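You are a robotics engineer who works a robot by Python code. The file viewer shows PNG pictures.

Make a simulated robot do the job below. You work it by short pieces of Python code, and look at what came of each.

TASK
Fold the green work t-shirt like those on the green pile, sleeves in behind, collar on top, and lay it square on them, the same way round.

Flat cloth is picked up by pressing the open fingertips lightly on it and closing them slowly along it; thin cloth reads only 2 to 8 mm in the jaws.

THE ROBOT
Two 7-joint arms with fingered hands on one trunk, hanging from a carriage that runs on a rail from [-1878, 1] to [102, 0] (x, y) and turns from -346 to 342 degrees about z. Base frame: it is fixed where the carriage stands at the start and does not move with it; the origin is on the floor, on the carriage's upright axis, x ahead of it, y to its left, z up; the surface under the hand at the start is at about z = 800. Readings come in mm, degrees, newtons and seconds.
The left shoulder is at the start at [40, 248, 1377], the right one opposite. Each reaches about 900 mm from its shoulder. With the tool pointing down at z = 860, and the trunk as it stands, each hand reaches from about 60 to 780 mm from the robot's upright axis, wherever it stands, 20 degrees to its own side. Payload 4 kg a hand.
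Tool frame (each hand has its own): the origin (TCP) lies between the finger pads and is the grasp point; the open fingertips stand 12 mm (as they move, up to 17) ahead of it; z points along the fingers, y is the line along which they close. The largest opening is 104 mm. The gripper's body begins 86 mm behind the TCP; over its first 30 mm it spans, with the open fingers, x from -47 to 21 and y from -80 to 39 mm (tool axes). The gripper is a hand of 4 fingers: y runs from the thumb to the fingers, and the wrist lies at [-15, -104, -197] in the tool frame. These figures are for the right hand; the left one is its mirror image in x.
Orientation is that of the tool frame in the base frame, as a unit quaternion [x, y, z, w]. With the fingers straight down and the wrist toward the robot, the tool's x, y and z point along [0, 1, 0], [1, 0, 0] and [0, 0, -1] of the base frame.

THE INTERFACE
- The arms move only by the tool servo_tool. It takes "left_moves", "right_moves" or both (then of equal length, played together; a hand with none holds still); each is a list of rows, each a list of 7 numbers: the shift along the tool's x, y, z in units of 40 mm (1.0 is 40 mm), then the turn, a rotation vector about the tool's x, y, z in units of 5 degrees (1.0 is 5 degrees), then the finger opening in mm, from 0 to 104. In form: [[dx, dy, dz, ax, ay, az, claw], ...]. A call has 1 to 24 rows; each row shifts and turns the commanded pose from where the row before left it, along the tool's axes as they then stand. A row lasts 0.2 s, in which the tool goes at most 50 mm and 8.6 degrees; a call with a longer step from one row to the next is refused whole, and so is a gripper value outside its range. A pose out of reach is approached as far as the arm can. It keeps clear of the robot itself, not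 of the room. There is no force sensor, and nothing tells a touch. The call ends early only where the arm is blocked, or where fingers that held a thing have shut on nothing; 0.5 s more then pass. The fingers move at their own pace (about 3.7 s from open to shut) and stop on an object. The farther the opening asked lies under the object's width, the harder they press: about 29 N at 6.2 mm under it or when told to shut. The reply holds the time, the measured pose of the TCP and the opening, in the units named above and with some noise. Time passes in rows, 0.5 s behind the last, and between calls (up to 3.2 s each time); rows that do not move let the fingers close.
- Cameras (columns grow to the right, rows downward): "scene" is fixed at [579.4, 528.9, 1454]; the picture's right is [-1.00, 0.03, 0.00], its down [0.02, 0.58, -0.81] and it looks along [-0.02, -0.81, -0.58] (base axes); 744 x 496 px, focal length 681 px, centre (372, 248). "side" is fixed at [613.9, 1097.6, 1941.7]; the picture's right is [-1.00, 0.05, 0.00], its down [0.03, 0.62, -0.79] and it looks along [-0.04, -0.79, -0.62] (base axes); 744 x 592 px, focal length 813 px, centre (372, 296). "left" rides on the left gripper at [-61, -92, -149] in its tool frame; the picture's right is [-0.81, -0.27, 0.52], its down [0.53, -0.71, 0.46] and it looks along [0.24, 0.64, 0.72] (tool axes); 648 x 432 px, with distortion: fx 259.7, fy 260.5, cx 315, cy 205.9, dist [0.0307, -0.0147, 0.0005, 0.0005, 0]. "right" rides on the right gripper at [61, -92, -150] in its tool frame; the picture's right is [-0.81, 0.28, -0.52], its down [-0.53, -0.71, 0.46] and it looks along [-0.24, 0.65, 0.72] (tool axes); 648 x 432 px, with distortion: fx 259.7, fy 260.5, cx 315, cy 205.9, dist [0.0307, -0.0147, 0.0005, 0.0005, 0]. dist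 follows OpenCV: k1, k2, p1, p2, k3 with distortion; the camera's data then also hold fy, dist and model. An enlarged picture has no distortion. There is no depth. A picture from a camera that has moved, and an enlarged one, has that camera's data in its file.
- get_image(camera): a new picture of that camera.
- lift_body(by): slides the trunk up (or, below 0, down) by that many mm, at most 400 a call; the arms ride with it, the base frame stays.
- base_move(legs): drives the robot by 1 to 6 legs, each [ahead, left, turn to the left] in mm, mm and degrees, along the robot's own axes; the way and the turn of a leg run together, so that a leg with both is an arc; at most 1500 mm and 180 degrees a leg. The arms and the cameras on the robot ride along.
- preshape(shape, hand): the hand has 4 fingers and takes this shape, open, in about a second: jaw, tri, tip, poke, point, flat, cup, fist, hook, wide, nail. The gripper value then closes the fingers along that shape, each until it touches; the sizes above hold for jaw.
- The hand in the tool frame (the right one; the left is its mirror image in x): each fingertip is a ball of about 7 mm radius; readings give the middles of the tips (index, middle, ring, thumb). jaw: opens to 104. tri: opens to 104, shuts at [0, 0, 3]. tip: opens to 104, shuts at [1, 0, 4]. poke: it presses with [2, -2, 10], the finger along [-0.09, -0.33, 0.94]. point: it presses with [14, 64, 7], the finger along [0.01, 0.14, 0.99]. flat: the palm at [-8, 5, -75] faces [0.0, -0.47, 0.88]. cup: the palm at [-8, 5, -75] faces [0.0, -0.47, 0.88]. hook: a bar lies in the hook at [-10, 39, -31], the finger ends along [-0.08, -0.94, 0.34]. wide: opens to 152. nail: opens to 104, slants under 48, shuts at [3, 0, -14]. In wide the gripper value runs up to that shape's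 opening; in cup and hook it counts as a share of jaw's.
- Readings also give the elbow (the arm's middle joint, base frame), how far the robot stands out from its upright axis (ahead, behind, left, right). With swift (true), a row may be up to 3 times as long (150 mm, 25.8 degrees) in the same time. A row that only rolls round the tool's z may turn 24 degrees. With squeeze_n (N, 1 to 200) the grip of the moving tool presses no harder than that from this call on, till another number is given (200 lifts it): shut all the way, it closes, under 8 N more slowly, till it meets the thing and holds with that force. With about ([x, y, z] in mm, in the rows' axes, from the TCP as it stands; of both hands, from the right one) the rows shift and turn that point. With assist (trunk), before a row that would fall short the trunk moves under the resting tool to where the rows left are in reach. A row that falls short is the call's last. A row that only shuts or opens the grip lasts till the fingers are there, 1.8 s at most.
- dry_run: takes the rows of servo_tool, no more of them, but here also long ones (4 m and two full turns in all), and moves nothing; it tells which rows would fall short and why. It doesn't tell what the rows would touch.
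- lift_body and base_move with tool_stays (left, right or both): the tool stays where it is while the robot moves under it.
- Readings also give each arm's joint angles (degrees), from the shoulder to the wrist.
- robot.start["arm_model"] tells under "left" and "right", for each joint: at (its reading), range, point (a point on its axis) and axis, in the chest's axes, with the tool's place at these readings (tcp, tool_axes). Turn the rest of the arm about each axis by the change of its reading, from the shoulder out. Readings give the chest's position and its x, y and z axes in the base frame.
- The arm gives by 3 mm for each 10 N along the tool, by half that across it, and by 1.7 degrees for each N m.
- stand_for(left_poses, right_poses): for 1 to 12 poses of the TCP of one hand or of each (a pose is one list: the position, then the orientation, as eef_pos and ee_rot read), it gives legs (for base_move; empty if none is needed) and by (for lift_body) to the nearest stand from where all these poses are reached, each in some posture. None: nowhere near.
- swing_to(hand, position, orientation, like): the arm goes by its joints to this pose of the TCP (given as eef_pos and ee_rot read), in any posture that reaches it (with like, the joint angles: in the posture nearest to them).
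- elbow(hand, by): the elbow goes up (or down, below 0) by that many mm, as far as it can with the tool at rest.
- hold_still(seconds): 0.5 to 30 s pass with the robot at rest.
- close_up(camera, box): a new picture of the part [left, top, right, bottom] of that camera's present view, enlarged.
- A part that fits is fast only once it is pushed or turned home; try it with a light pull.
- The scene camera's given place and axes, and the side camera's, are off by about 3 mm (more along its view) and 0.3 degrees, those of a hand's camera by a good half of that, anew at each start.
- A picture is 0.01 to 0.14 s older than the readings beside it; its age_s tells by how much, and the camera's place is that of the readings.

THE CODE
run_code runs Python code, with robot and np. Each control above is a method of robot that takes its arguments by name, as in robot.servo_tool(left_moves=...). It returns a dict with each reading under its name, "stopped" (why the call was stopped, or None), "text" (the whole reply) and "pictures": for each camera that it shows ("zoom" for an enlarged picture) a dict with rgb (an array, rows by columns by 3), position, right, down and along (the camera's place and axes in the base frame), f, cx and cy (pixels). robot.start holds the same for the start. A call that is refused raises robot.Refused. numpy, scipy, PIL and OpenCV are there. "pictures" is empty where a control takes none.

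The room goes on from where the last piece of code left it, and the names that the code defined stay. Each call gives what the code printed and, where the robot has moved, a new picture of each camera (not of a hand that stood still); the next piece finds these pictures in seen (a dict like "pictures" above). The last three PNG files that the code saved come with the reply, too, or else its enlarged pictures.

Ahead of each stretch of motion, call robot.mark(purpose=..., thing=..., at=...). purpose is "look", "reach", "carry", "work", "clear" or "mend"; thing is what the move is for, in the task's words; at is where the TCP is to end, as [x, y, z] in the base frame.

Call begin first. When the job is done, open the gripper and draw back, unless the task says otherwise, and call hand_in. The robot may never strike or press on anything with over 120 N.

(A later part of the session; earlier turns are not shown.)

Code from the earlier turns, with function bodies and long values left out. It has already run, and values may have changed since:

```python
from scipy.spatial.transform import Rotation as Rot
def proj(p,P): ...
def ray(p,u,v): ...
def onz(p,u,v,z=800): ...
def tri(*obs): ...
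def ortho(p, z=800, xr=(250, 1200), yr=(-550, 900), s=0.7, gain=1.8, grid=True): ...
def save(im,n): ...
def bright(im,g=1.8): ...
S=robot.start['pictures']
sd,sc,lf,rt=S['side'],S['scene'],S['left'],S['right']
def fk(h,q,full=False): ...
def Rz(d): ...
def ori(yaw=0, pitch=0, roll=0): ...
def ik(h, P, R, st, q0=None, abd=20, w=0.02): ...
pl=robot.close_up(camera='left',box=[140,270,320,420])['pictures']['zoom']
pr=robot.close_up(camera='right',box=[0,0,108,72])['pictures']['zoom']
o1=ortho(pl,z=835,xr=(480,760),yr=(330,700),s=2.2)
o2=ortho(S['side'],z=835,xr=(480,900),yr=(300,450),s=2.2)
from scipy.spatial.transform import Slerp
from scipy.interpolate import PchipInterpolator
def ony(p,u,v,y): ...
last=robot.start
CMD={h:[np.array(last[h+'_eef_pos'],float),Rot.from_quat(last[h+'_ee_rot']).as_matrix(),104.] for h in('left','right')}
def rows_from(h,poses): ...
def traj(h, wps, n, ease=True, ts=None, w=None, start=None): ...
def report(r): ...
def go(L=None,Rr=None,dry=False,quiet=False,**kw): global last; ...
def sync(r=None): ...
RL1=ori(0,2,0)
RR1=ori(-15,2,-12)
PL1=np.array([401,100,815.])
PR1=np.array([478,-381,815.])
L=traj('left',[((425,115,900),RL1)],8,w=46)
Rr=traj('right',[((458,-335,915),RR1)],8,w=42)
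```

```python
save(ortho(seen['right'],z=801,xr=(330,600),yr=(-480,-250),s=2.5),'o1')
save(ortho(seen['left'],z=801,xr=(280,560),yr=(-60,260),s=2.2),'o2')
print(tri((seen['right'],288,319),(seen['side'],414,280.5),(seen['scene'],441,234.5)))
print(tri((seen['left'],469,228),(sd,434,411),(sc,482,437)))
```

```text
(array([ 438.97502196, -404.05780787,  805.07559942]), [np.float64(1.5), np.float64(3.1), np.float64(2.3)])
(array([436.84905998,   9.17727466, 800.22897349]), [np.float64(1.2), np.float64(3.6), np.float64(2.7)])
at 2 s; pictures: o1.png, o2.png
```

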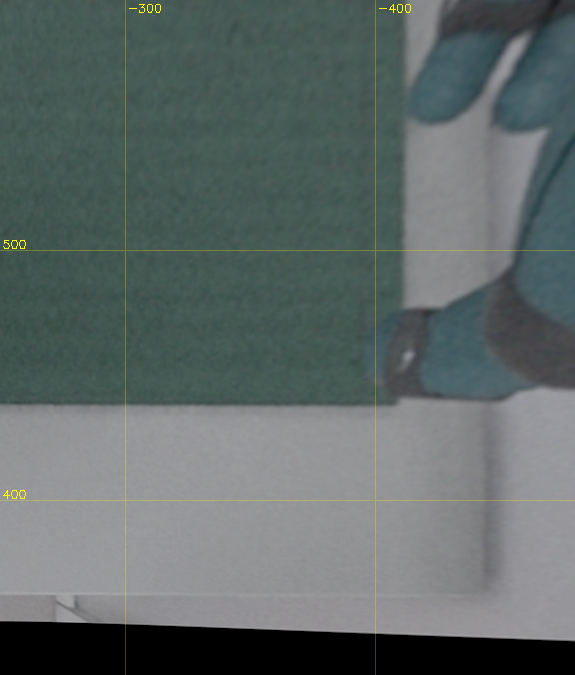

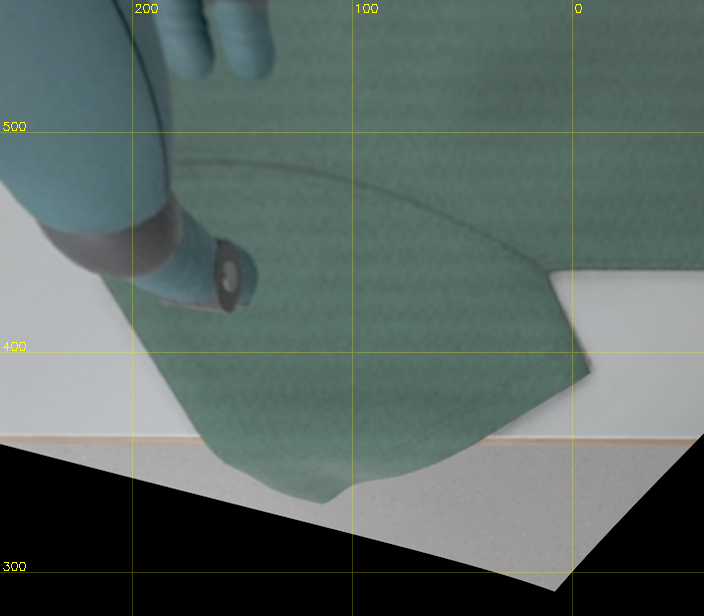

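```python
RL1=ori(0,0.5,0); RR1=ori(-15,1.5,-10)
L=traj('left',[((402,101,835),RL1),((402,100,812),RL1)],8,ts=[0.6,1]); Rr=traj('right',[((475,-383,838),RR1),((476,-385,812.5),RR1)],8,ts=[0.6,1])
r=go(L,Rr)
```

```text
t 4.3 stopped None chest [0.1, -0.1, 1377.1] [-4.2, -0.3, -0.1] out [540.0, 90.0, 390.0, 430.0]
left [402.3  99.6 812.5] d [ 0.3 -0.4  0.5] dR [-0.2 -0.2 -0.2] w 46.0 elbow [13.0, 321.1, 1060.0] q [-9.4, 16.0, -34.7, 103.4, -18.1, -57.3, 45.0]
   tips [[-5.3, 30.5, 3.9], [11.0, 30.2, 2.8], [27.3, 30.6, 0.0], [-0.4, -30.6, 3.1]] z [809.0, 810.0, 812.8, 809.0]
right [ 476.  -384.8  813.4] d [0.  0.2 0.9] dR [-0.2 -0.   0.3] w 42.9 elbow [30.1, -365.9, 1074.2] q [-7.8, 21.9, -5.5, 93.9, -5.9, -52.5, 28.5]
   tips [[6.2, 28.3, 4.0], [-10.9, 27.9, 4.1], [-27.1, 29.3, -0.5], [0.5, -29.3, 3.4]] z [809.1, 812.1, 819.5, 809.2]
at 5 s; pictures: scene, right, left, side
```

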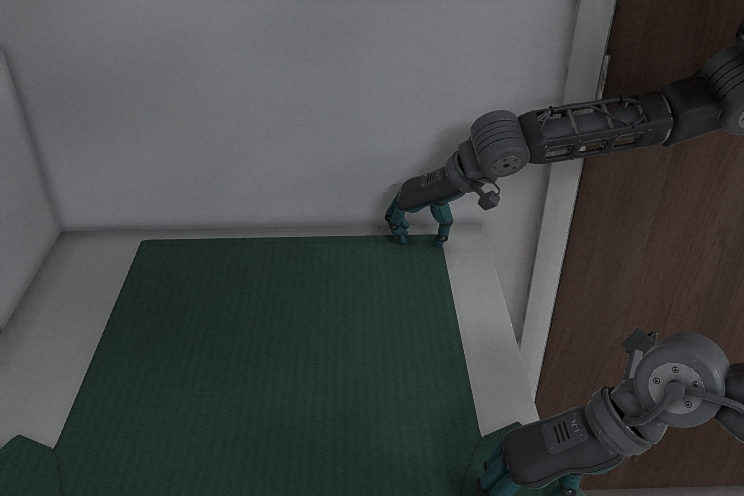

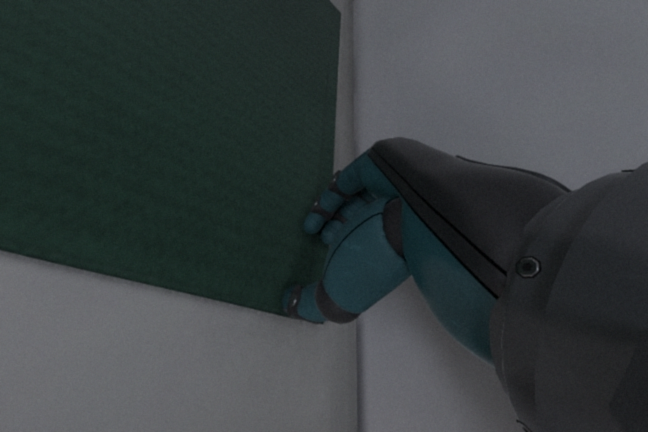

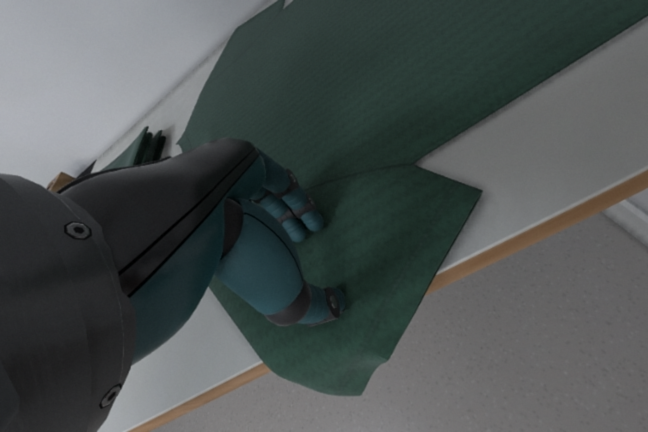

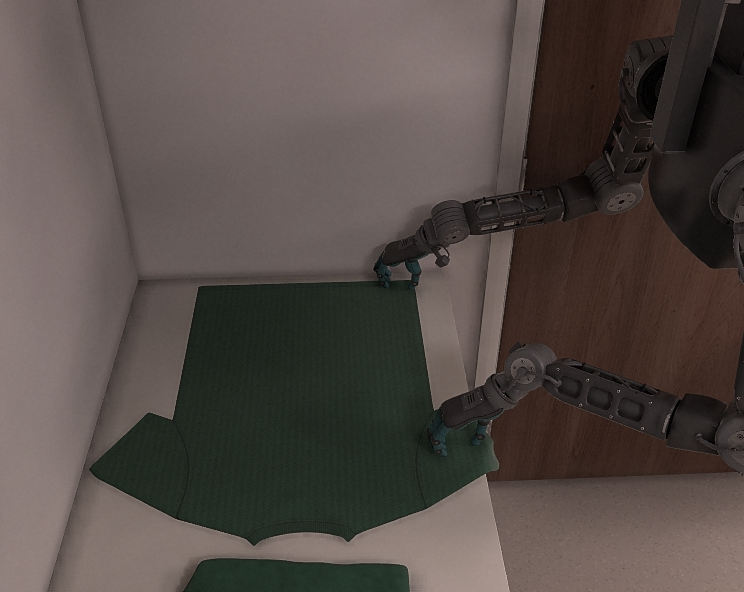

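```python
L=traj('left',[((402,100,809),RL1)],2); Rr=traj('right',[((476,-385,809.5),RR1)],2)
r=go(L,Rr)
a=robot.close_up(camera='scene',box=[360,190,484,272])['pictures']['zoom']
b=robot.close_up(camera='side',box=[400,390,524,489])['pictures']['zoom']
c=robot.close_up(camera='left',box=[230,180,440,340])['pictures']['zoom']
save(bright(a['rgb']),'z1');save(bright(b['rgb']),'z2');save(bright(c['rgb']),'z3')
```

```text
t 6.0 stopped None chest [0.5, -0.2, 1377.2] [-4.2, -0.3, -0.1] out [540.0, 90.0, 390.0, 430.0]
left [404.   99.4 812.3] d [ 2.  -0.6  3.3] dR [-0.2 -0.1 -0.2] w 45.9 elbow [14.0, 319.9, 1059.9] q [-9.2, 15.9, -34.7, 103.2, -17.8, -57.3, 44.9]
   tips [[-5.3, 30.5, 3.9], [11.1, 30.2, 4.1], [27.3, 30.6, 0.0], [0.1, -31.7, 3.4]] z [808.8, 808.5, 812.6, 808.5]
right [ 478.1 -384.7  813.2] d [2.1 0.3 3.7] dR [-0.1 -0.1  0.3] w 43.0 elbow [30.9, -366.1, 1073.0] q [-7.5, 21.8, -5.6, 93.5, -5.9, -52.4, 28.5]
   tips [[6.1, 27.2, 4.0], [-10.9, 27.9, 4.1], [-27.1, 29.3, -0.5], [-1.3, -30.3, 1.9]] z [809.0, 811.9, 819.3, 810.7]
at 6 s; pictures: scene, side, z1.png, z2.png, z3.png
```

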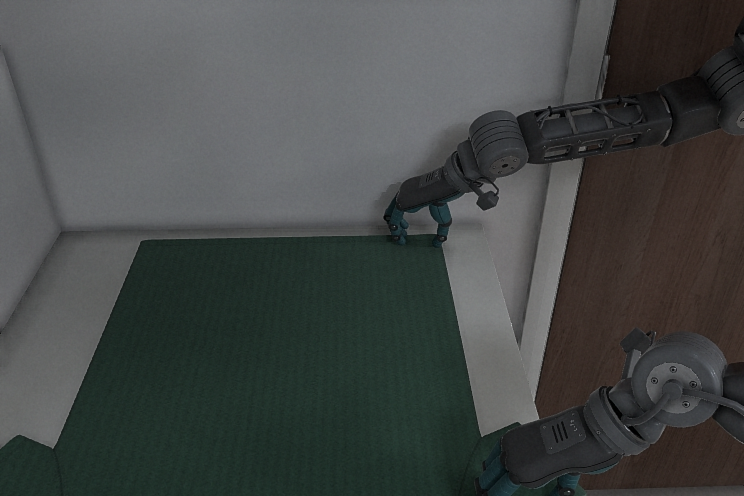

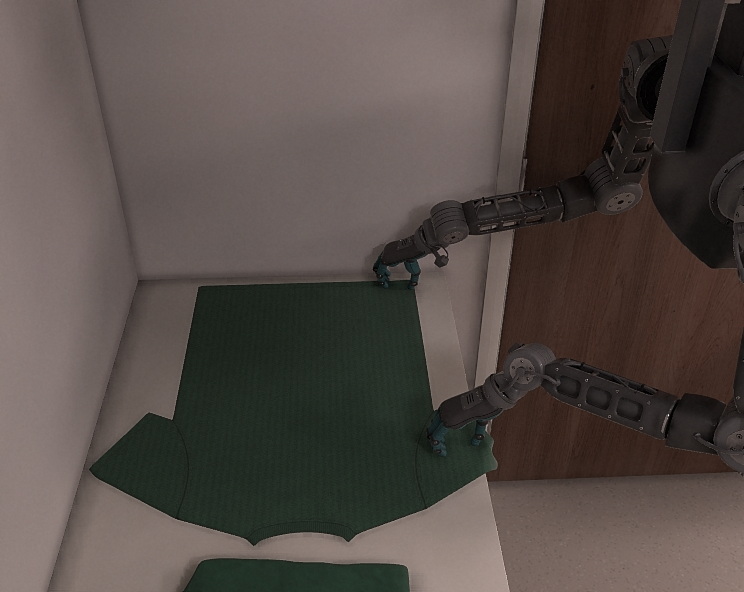

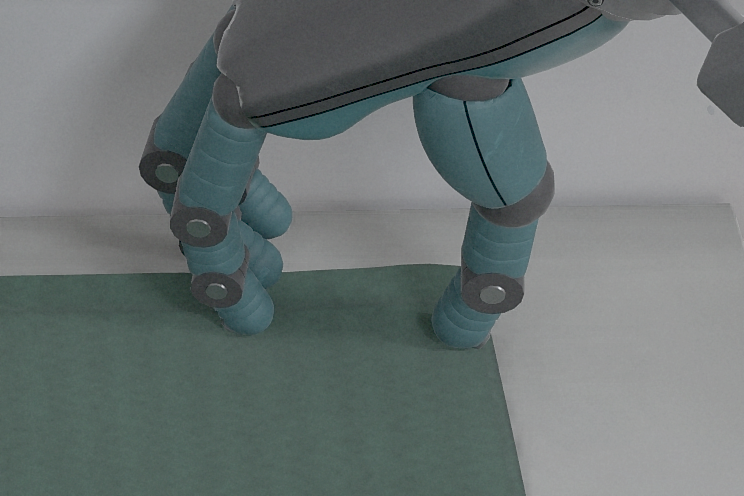

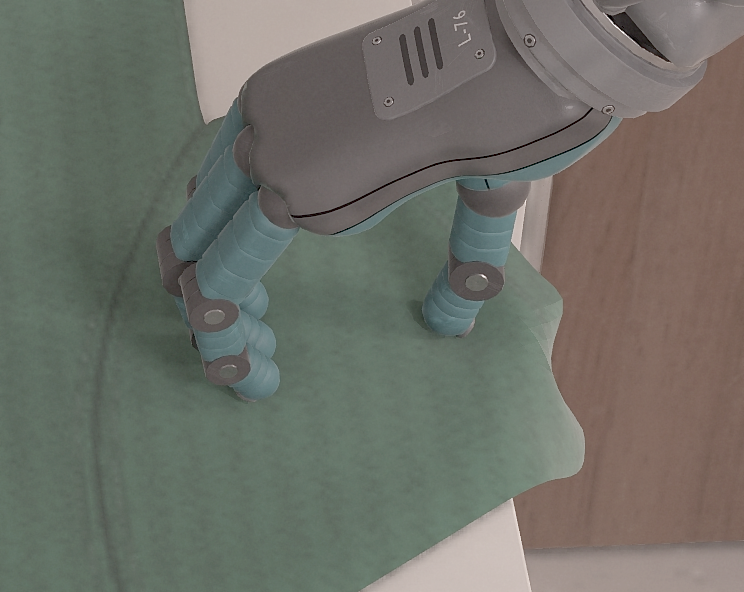

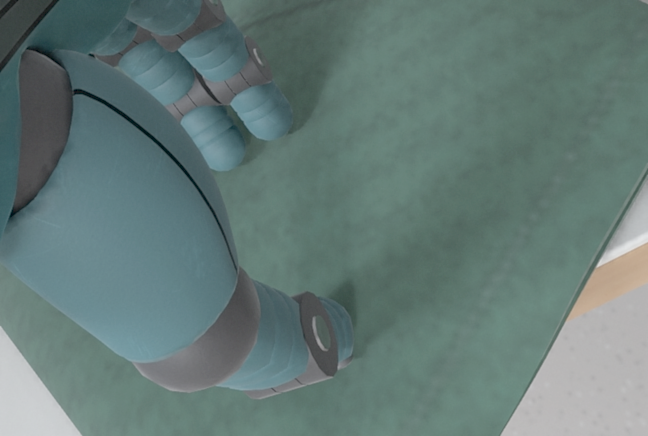

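```python
wl=[41,36,31,26,21,16,11,6,0,0,0,0]; wr=[37,33,29,25,20,15,10,5,0,0,0,0]
L=[(np.array([402,100,810.3]),RL1,w) for w in wl]; Rr=[(np.array([476,-385,811.]),RR1,w) for w in wr]
r=go(L,Rr)
a=robot.close_up(camera='scene',box=[360,190,484,272])['pictures']['zoom']
b=robot.close_up(camera='side',box=[400,390,524,489])['pictures']['zoom']
c=robot.close_up(camera='left',box=[230,180,440,340])['pictures']['zoom']
save(bright(a['rgb']),'z1');save(bright(b['rgb']),'z2');save(bright(c['rgb']),'z3')
```

```text
t 9.9 stopped stopped in row 12 (left hand): the held thing left the tool; the commanded pose is now the measured one chest [0.3, -0.2, 1376.8] [-4.2, -0.3, -0.1] out [520.0, 90.0, 390.0, 430.0]
left [403.1  99.2 812.9] d [ 1.1 -0.8  2.6] dR [-0.2 -0.2 -0.2] w 0.0 elbow [13.1, 320.1, 1060.1] q [-9.4, 15.9, -34.7, 103.4, -18.1, -57.4, 44.9]
   tips [[-7.3, 3.6, 3.8], [11.0, -0.6, 4.3], [27.2, 0.7, 1.2], [1.2, 14.5, -2.5]] z [809.2, 808.5, 811.6, 815.6]
right [ 477.2 -384.6  814.8] d [1.2 0.4 3.8] dR [-0.1 -0.4  0.2] w 3.1 elbow [29.0, -366.2, 1072.9] q [-7.9, 21.8, -5.4, 94.1, -6.0, -52.4, 28.6]
   tips [[8.3, 9.1, 3.6], [-10.9, 7.7, 3.9], [-27.6, 3.5, 0.9], [1.6, -1.5, -0.6]] z [810.1, 813.1, 818.8, 815.1]
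at 12 s; pictures: scene, right, left, side, z1.png, z2.png, z3.png
```

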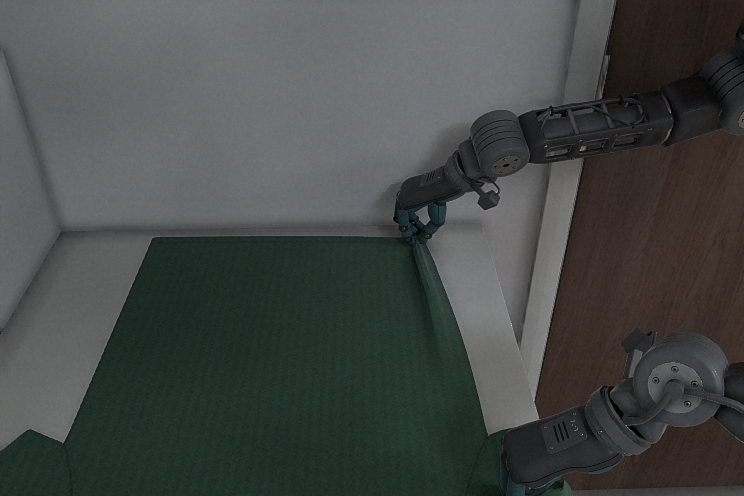

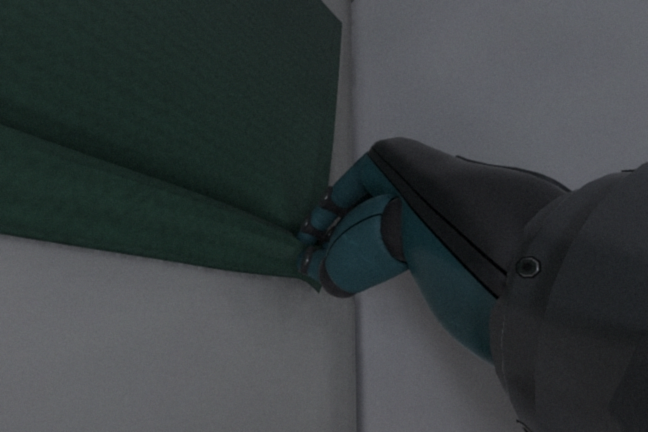

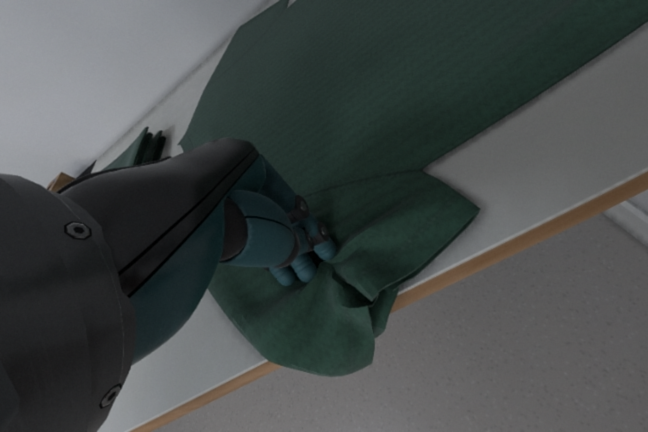

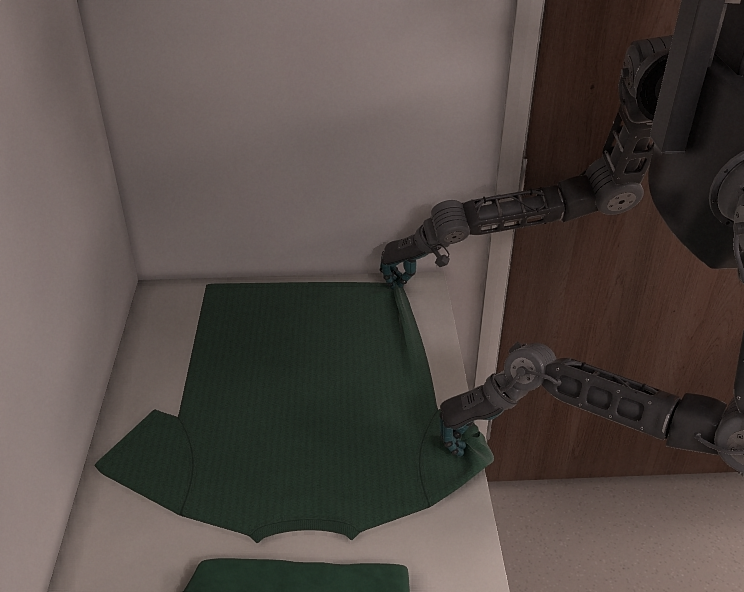

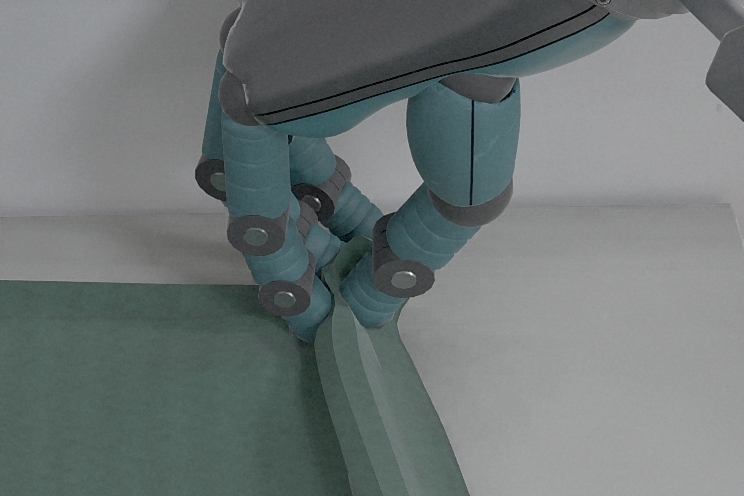

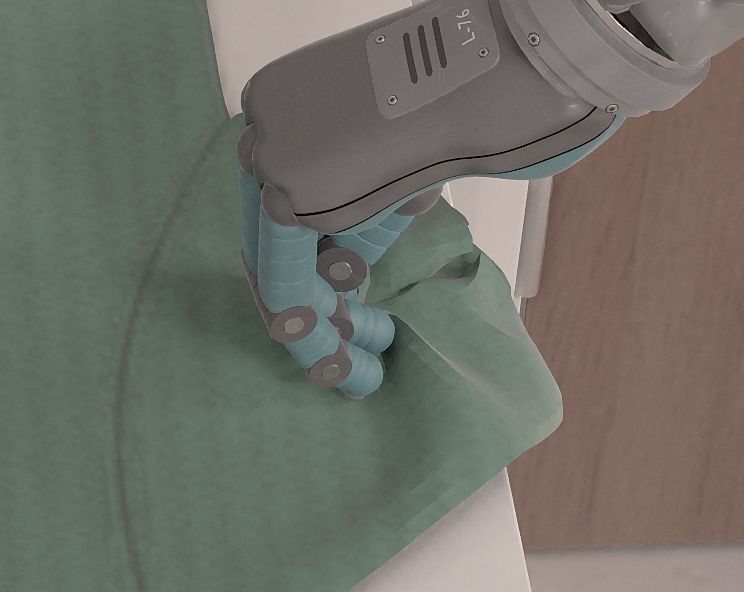

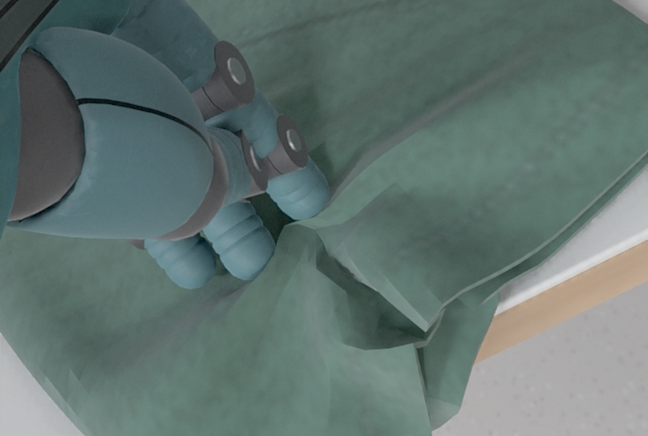

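```python
sync(); CMD['left'][2]=0;CMD['right'][2]=0
robot.mark(purpose='work',thing='green work t-shirt (lift near side)',at=[392,103,835])
L=traj('left',[((394,102,835),RL1)],3); Rr=traj('right',[((470,-382,832),RR1)],3)
r=go(L,Rr)
a=robot.close_up(camera='scene',box=[360,190,484,272])['pictures']['zoom']
b=robot.close_up(camera='side',box=[400,390,524,489])['pictures']['zoom']
c=robot.close_up(camera='left',box=[230,180,440,340])['pictures']['zoom']
save(bright(a['rgb']),'z1');save(bright(b['rgb']),'z2');save(bright(c['rgb']),'z3')
```

```text
t 13.9 stopped None chest [0.1, -0.1, 1377.0] [-4.2, -0.3, -0.1] out [520.0, 90.0, 400.0, 440.0]
left [393.8 101.9 834.1] d [-0.2 -0.1 -0.9] dR [-0.2 -0.2 -0. ] w 0.0 elbow [4.0, 326.9, 1062.9] q [-11.1, 17.0, -34.3, 108.5, -17.6, -60.4, 44.0]
   tips [[-8.0, 3.8, 4.0], [10.9, -5.0, 0.1], [27.0, 2.5, -0.6], [0.1, 13.5, -2.2]] z [830.2, 833.9, 834.6, 836.5]
right [ 470.  -381.5  831.3] d [ 0.   0.5 -0.7] dR [-0.1  0.2  0.3] w 0.0 elbow [22.0, -370.1, 1075.1] q [-9.2, 22.5, -4.8, 98.2, -5.0, -55.6, 27.9]
   tips [[8.3, 8.0, 5.0], [-12.3, 6.6, 2.7], [-27.0, 2.3, 1.1], [1.0, -3.0, 1.6]] z [825.1, 831.0, 835.0, 829.5]
at 15 s; pictures: scene, right, left, side, z1.png, z2.png, z3.png
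```

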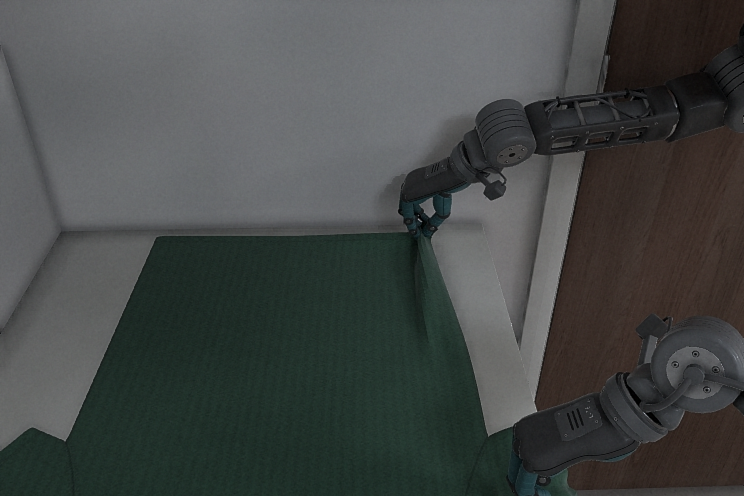

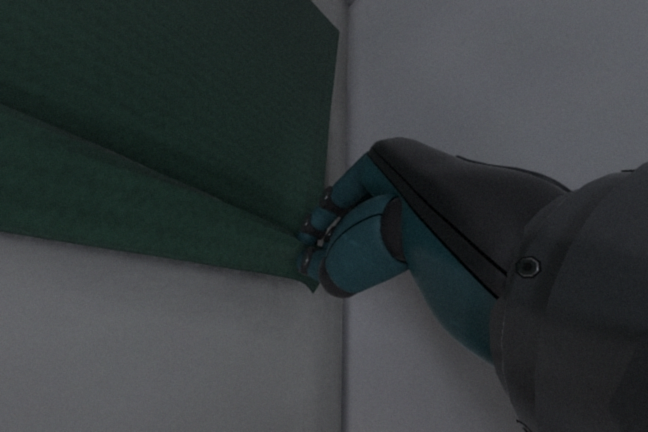

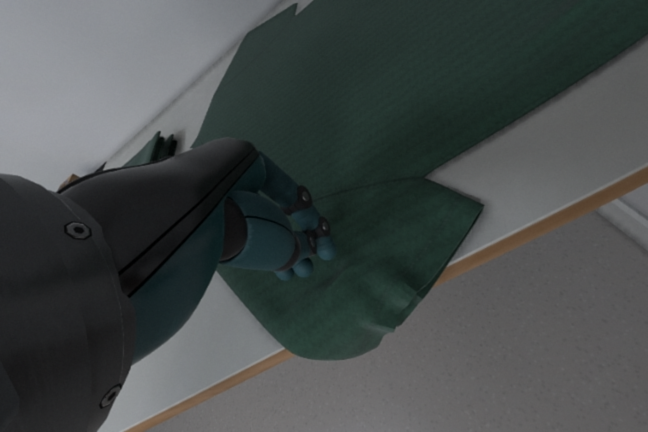

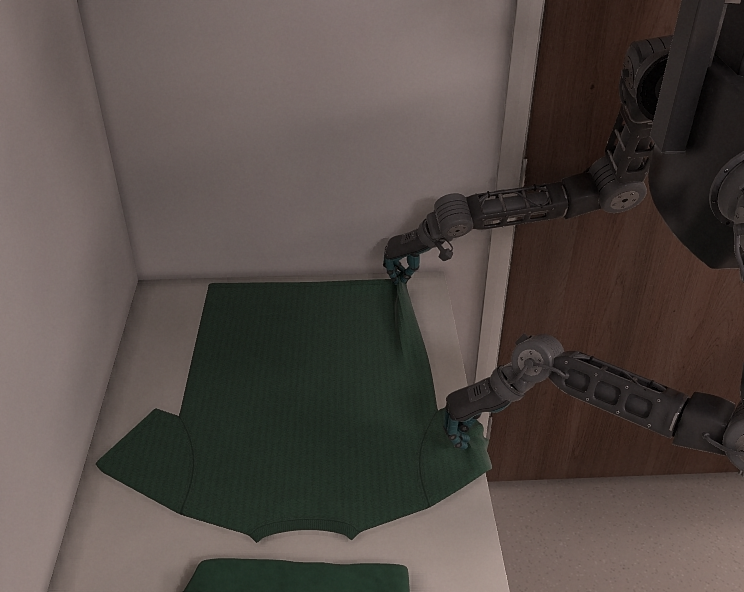

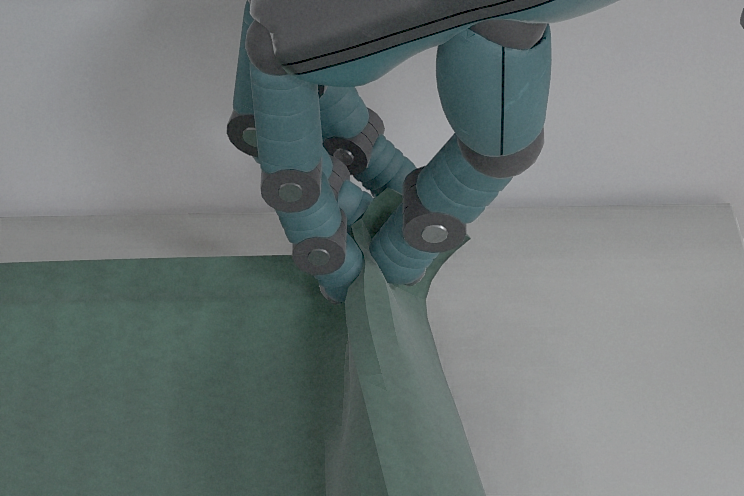

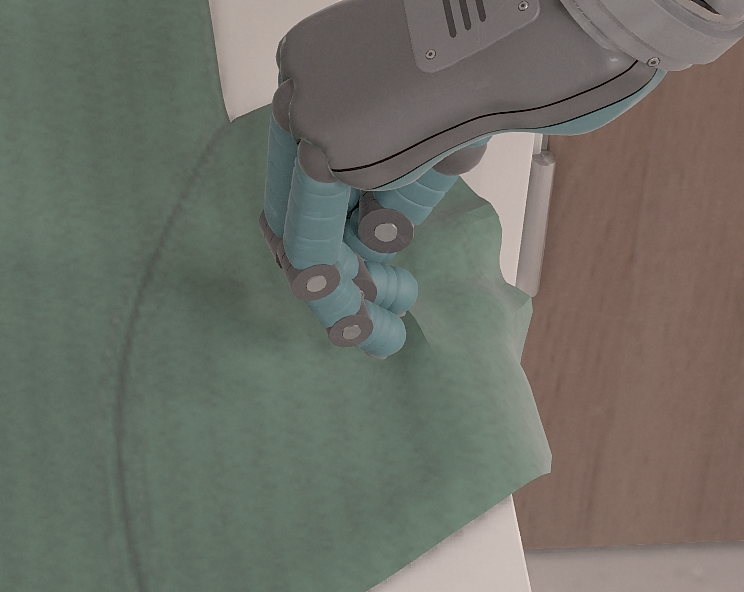

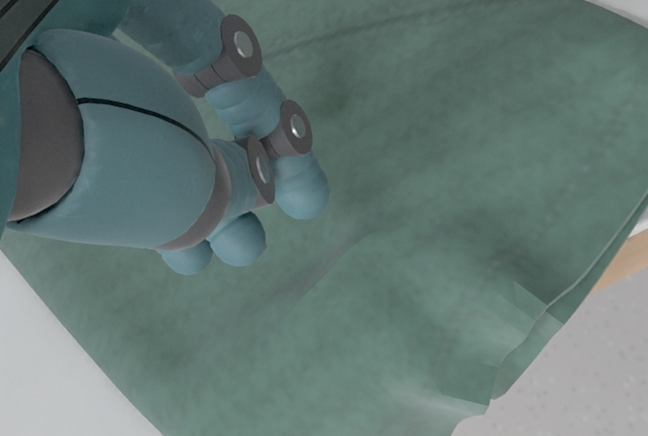

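```python
robot.mark(purpose='mend',thing='green work t-shirt (near sleeve)',at=[406,100,812])
RL1=ori(0,1.0,7)
L=[(np.array([398,102,836.]),ori(0,0.7,2),54),(np.array([402,102,836.]),ori(0,1,5),54),(np.array([405,102,835.]),RL1,54),(np.array([406,102,832.]),RL1,54),(np.array([406,102,827.]),RL1,54),(np.array([406,102,822.]),RL1,54),(np.array([406,102,817.]),RL1,54),(np.array([406,102,813.5]),RL1,54),(np.array([406,102,811.8]),RL1,54)]
r=go(L,None)
b=robot.close_up(camera='side',box=[400,390,524,489])['pictures']['zoom']
c=robot.close_up(camera='left',box=[230,180,440,340])['pictures']['zoom']
save(bright(b['rgb']),'z2');save(bright(c['rgb']),'z3')
```

```text
t 16.6 stopped None chest [0.2, -0.0, 1377.0] [-4.2, -0.3, -0.1] out [520.0, 90.0, 380.0, 440.0]
left [406.4 102.5 812.6] d [0.4 0.5 0.8] dR [-0.   0.   0.3] w 54.6 elbow [21.0, 305.0, 1057.0] q [-7.8, 13.3, -36.6, 101.4, -25.2, -62.5, 44.4]
   tips [[-6.1, 33.6, 4.1], [10.5, 33.9, 3.1], [26.7, 33.7, 0.4], [0.6, -34.5, 3.2]] z [808.4, 811.4, 816.0, 808.9]
right [ 470.4 -381.6  831.3] d [ 0.4  0.4 -0.7] dR [-0.   0.1  0.4] w 0.0 elbow [22.0, -370.1, 1075.1] q [-9.2, 22.5, -4.9, 98.2, -5.0, -55.6, 27.9]
   tips [[8.3, 8.0, 5.0], [-12.3, 6.6, 2.7], [-27.0, 2.3, 1.1], [1.0, -3.0, 1.6]] z [825.1, 830.9, 835.0, 829.5]
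at 18 s; pictures: scene, left, side, z2.png, z3.png
```

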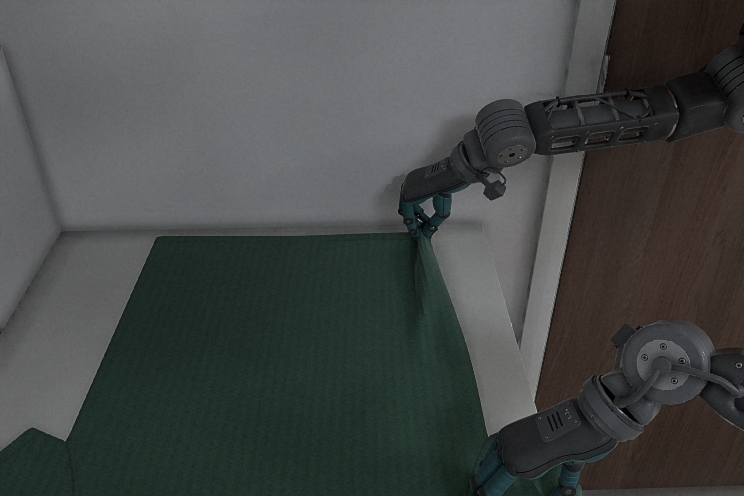

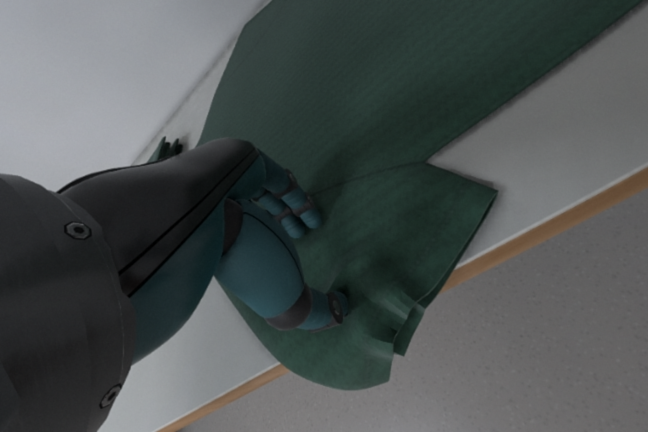

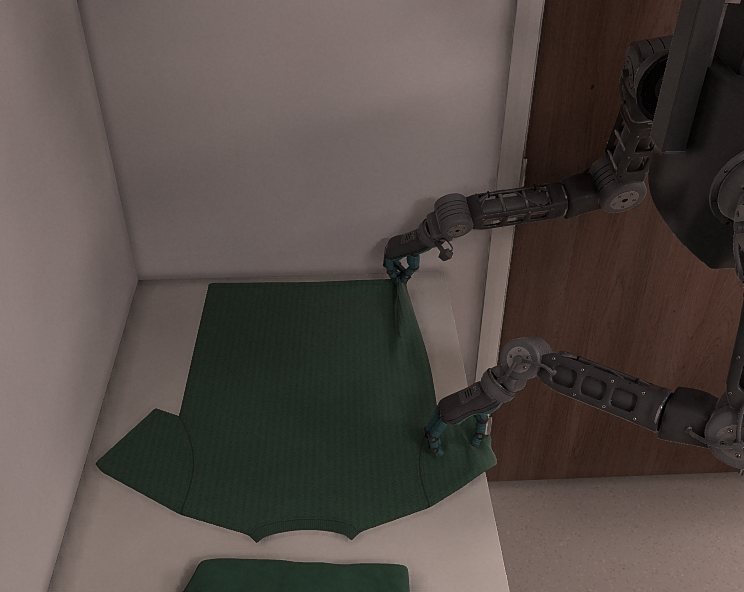

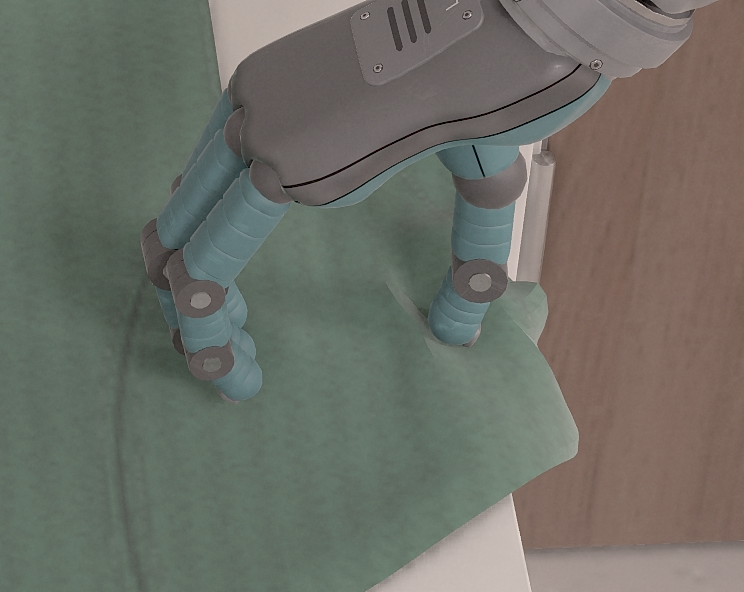

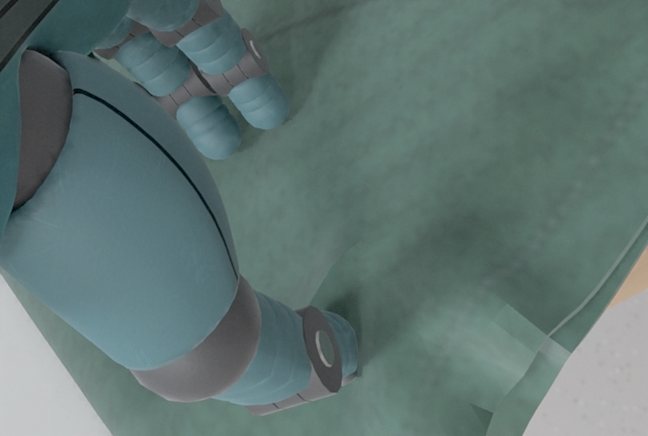

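```python
L=[(np.array([406,102,811.6]),RL1,w) for w in [49,44,39,34,29,24,19,14,10,6,2,2,2]]
r=go(L,None)
b=robot.close_up(camera='side',box=[400,390,524,489])['pictures']['zoom']
c=robot.close_up(camera='left',box=[230,180,440,340])['pictures']['zoom']
save(bright(b['rgb']),'z2');save(bright(c['rgb']),'z3')
```

```text
t 25.1 stopped None chest [0.4, -0.0, 1377.0] [-4.2, -0.3, -0.1] out [520.0, 90.0, 380.0, 440.0]
left [407.1 102.2 812.8] d [1.1 0.2 1.2] dR [-0.1 -0.2  0.2] w 5.8 elbow [21.0, 305.0, 1057.0] q [-7.9, 13.3, -36.6, 101.3, -25.3, -62.3, 44.6]
   tips [[-14.9, 9.2, 3.8], [10.9, 8.9, 1.7], [26.9, 7.2, 0.0], [-3.6, 5.2, -2.7]] z [807.4, 812.6, 816.2, 815.2]
right [ 470.8 -381.7  831.5] d [ 0.8  0.3 -0.5] dR [-0.   0.1  0.4] w 0.0 elbow [22.0, -370.1, 1075.1] q [-9.2, 22.5, -4.9, 98.2, -5.0, -55.6, 27.9]
   tips [[8.3, 8.0, 5.0], [-12.1, 6.5, 2.9], [-27.0, 2.3, 1.1], [1.0, -3.0, 1.6]] z [825.3, 830.9, 835.2, 829.7]
at 26 s; pictures: scene, left, side, z2.png, z3.png
```

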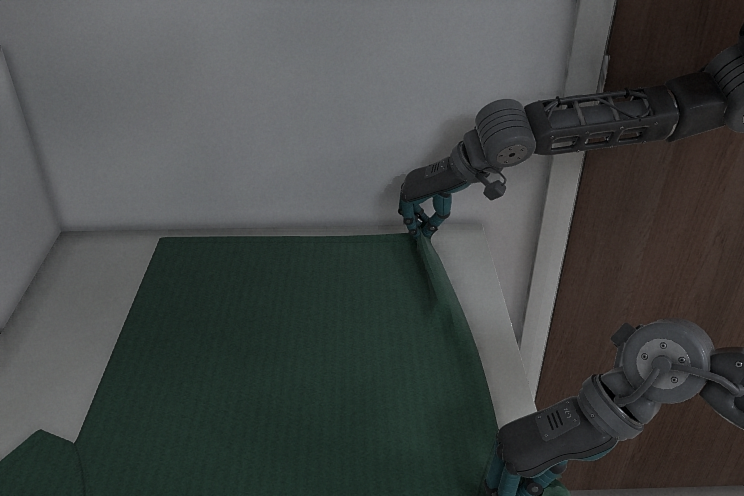

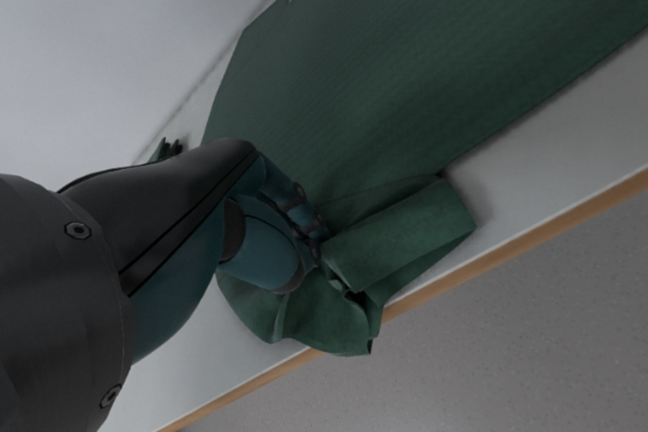

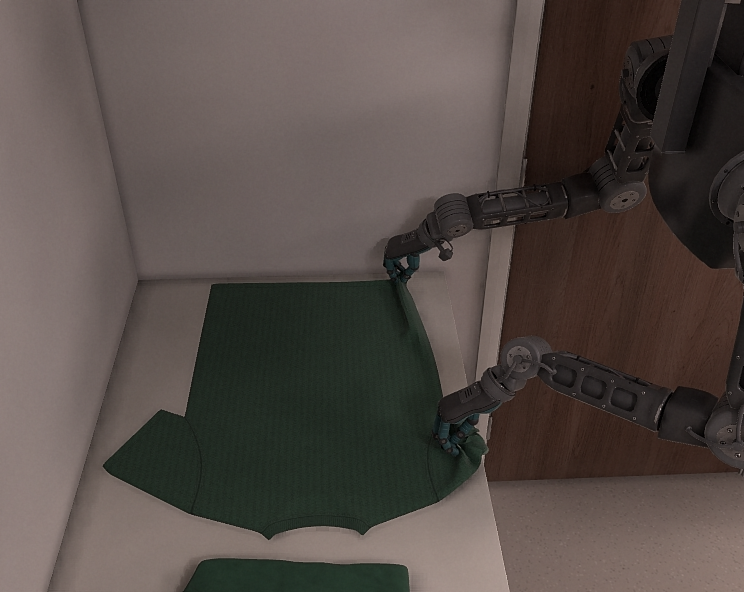

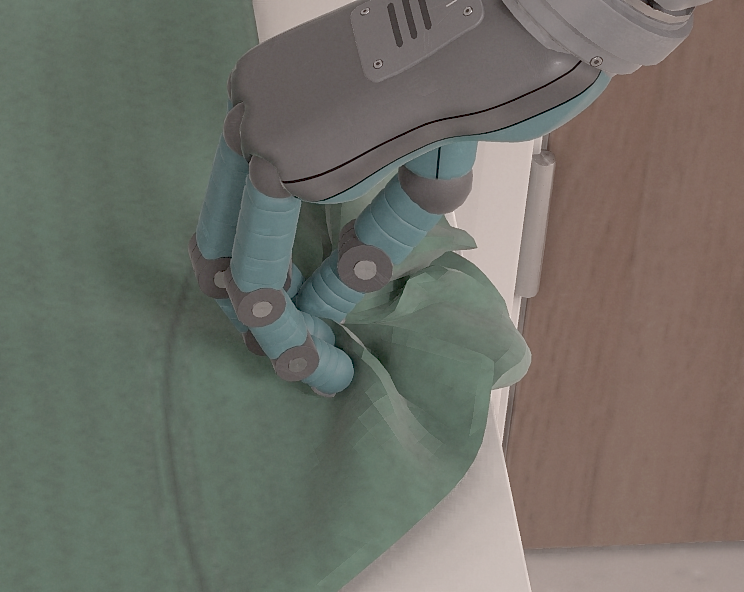

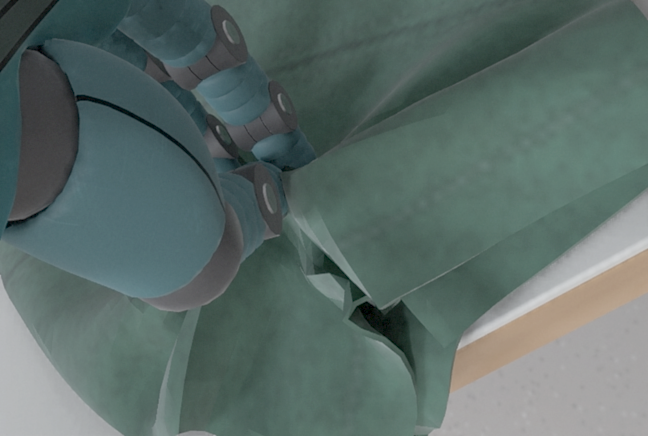

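```python
b=robot.close_up(camera='side',box=[425,415,490,467])['pictures']['zoom']
c=robot.close_up(camera='left',box=[270,215,378,287])['pictures']['zoom']
a=robot.close_up(camera='right',box=[0,0,324,216])['pictures']['zoom']
save(bright(b['rgb']),'z2');save(bright(c['rgb']),'z3');save(ortho(seen['side'],z=801,xr=(300,1100),yr=(-470,400),s=1),'o1')
```

```text
at 26 s; pictures: z2.png, z3.png, o1.png
```

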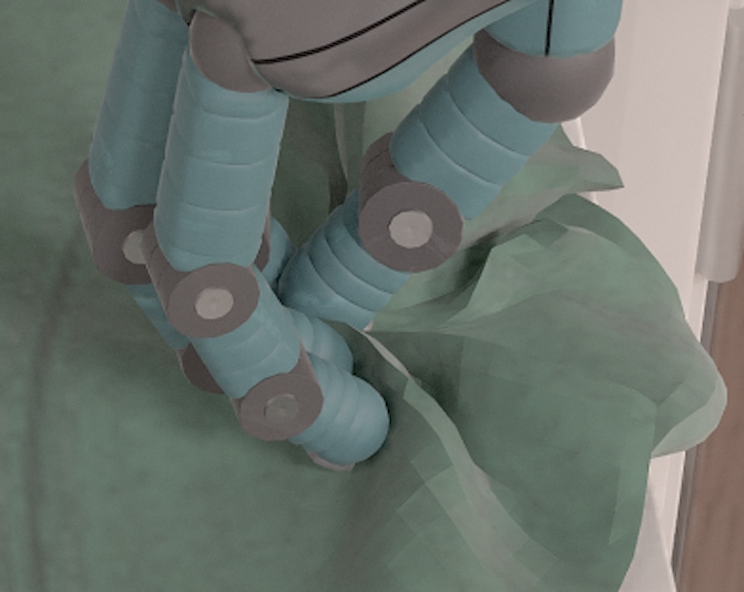

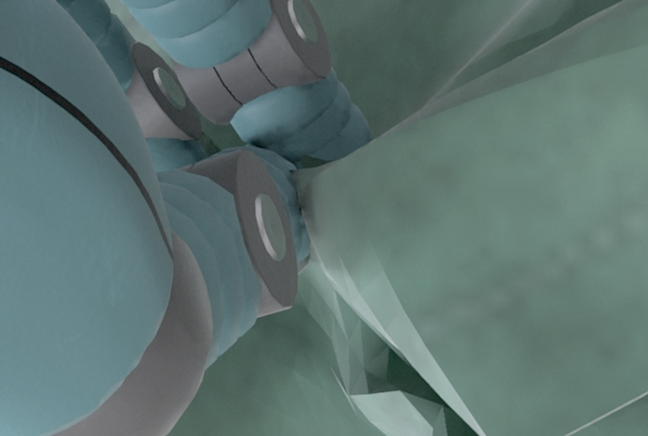

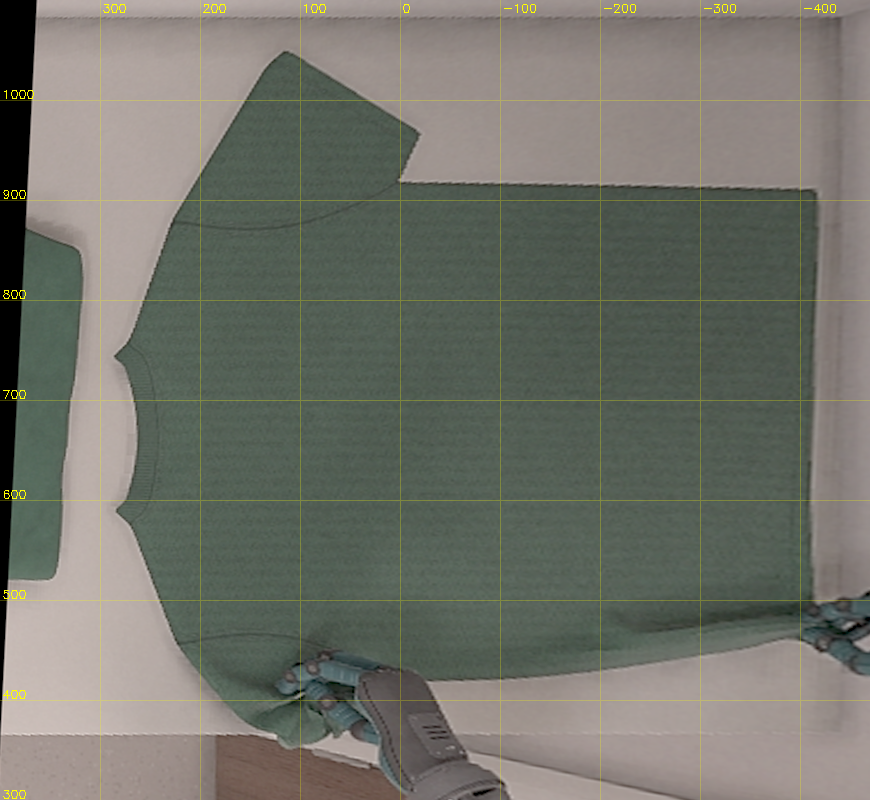

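```python
robot.mark(purpose='work',thing='green work t-shirt (lift near side)',at=[398,104,832])
L=traj('left',[((398,104,832),RL1)],3)
r=go(L,None)
b=robot.close_up(camera='side',box=[400,390,524,489])['pictures']['zoom']
c=robot.close_up(camera='left',box=[230,180,440,340])['pictures']['zoom']
save(bright(b['rgb']),'z2');save(bright(c['rgb']),'z3')
```

```text
t 26.6 stopped None chest [0.1, -0.1, 1377.0] [-4.2, -0.3, -0.1] out [520.0, 90.0, 380.0, 440.0]
left [397.5 104.6 831.1] d [-0.5  0.6 -0.9] dR [-0.   0.   0.3] w 4.3 elbow [11.9, 310.1, 1058.0] q [-9.4, 14.2, -36.3, 105.9, -24.8, -65.0, 43.3]
   tips [[-7.3, 11.9, 4.0], [11.9, 9.9, 3.0], [27.0, 6.4, -1.1], [0.3, 4.6, -2.5]] z [826.5, 829.7, 835.6, 833.7]
right [ 470.4 -381.6  831.5] d [ 0.4  0.4 -0.5] dR [-0.1  0.2  0.3] w 0.0 elbow [22.0, -370.1, 1075.1] q [-9.2, 22.5, -4.9, 98.2, -5.0, -55.6, 27.9]
   tips [[8.3, 8.0, 5.0], [-12.1, 6.5, 2.9], [-27.0, 2.3, 1.1], [1.0, -3.0, 1.6]] z [825.3, 830.9, 835.2, 829.7]
at 27 s; pictures: scene, left, side, z2.png, z3.png
```

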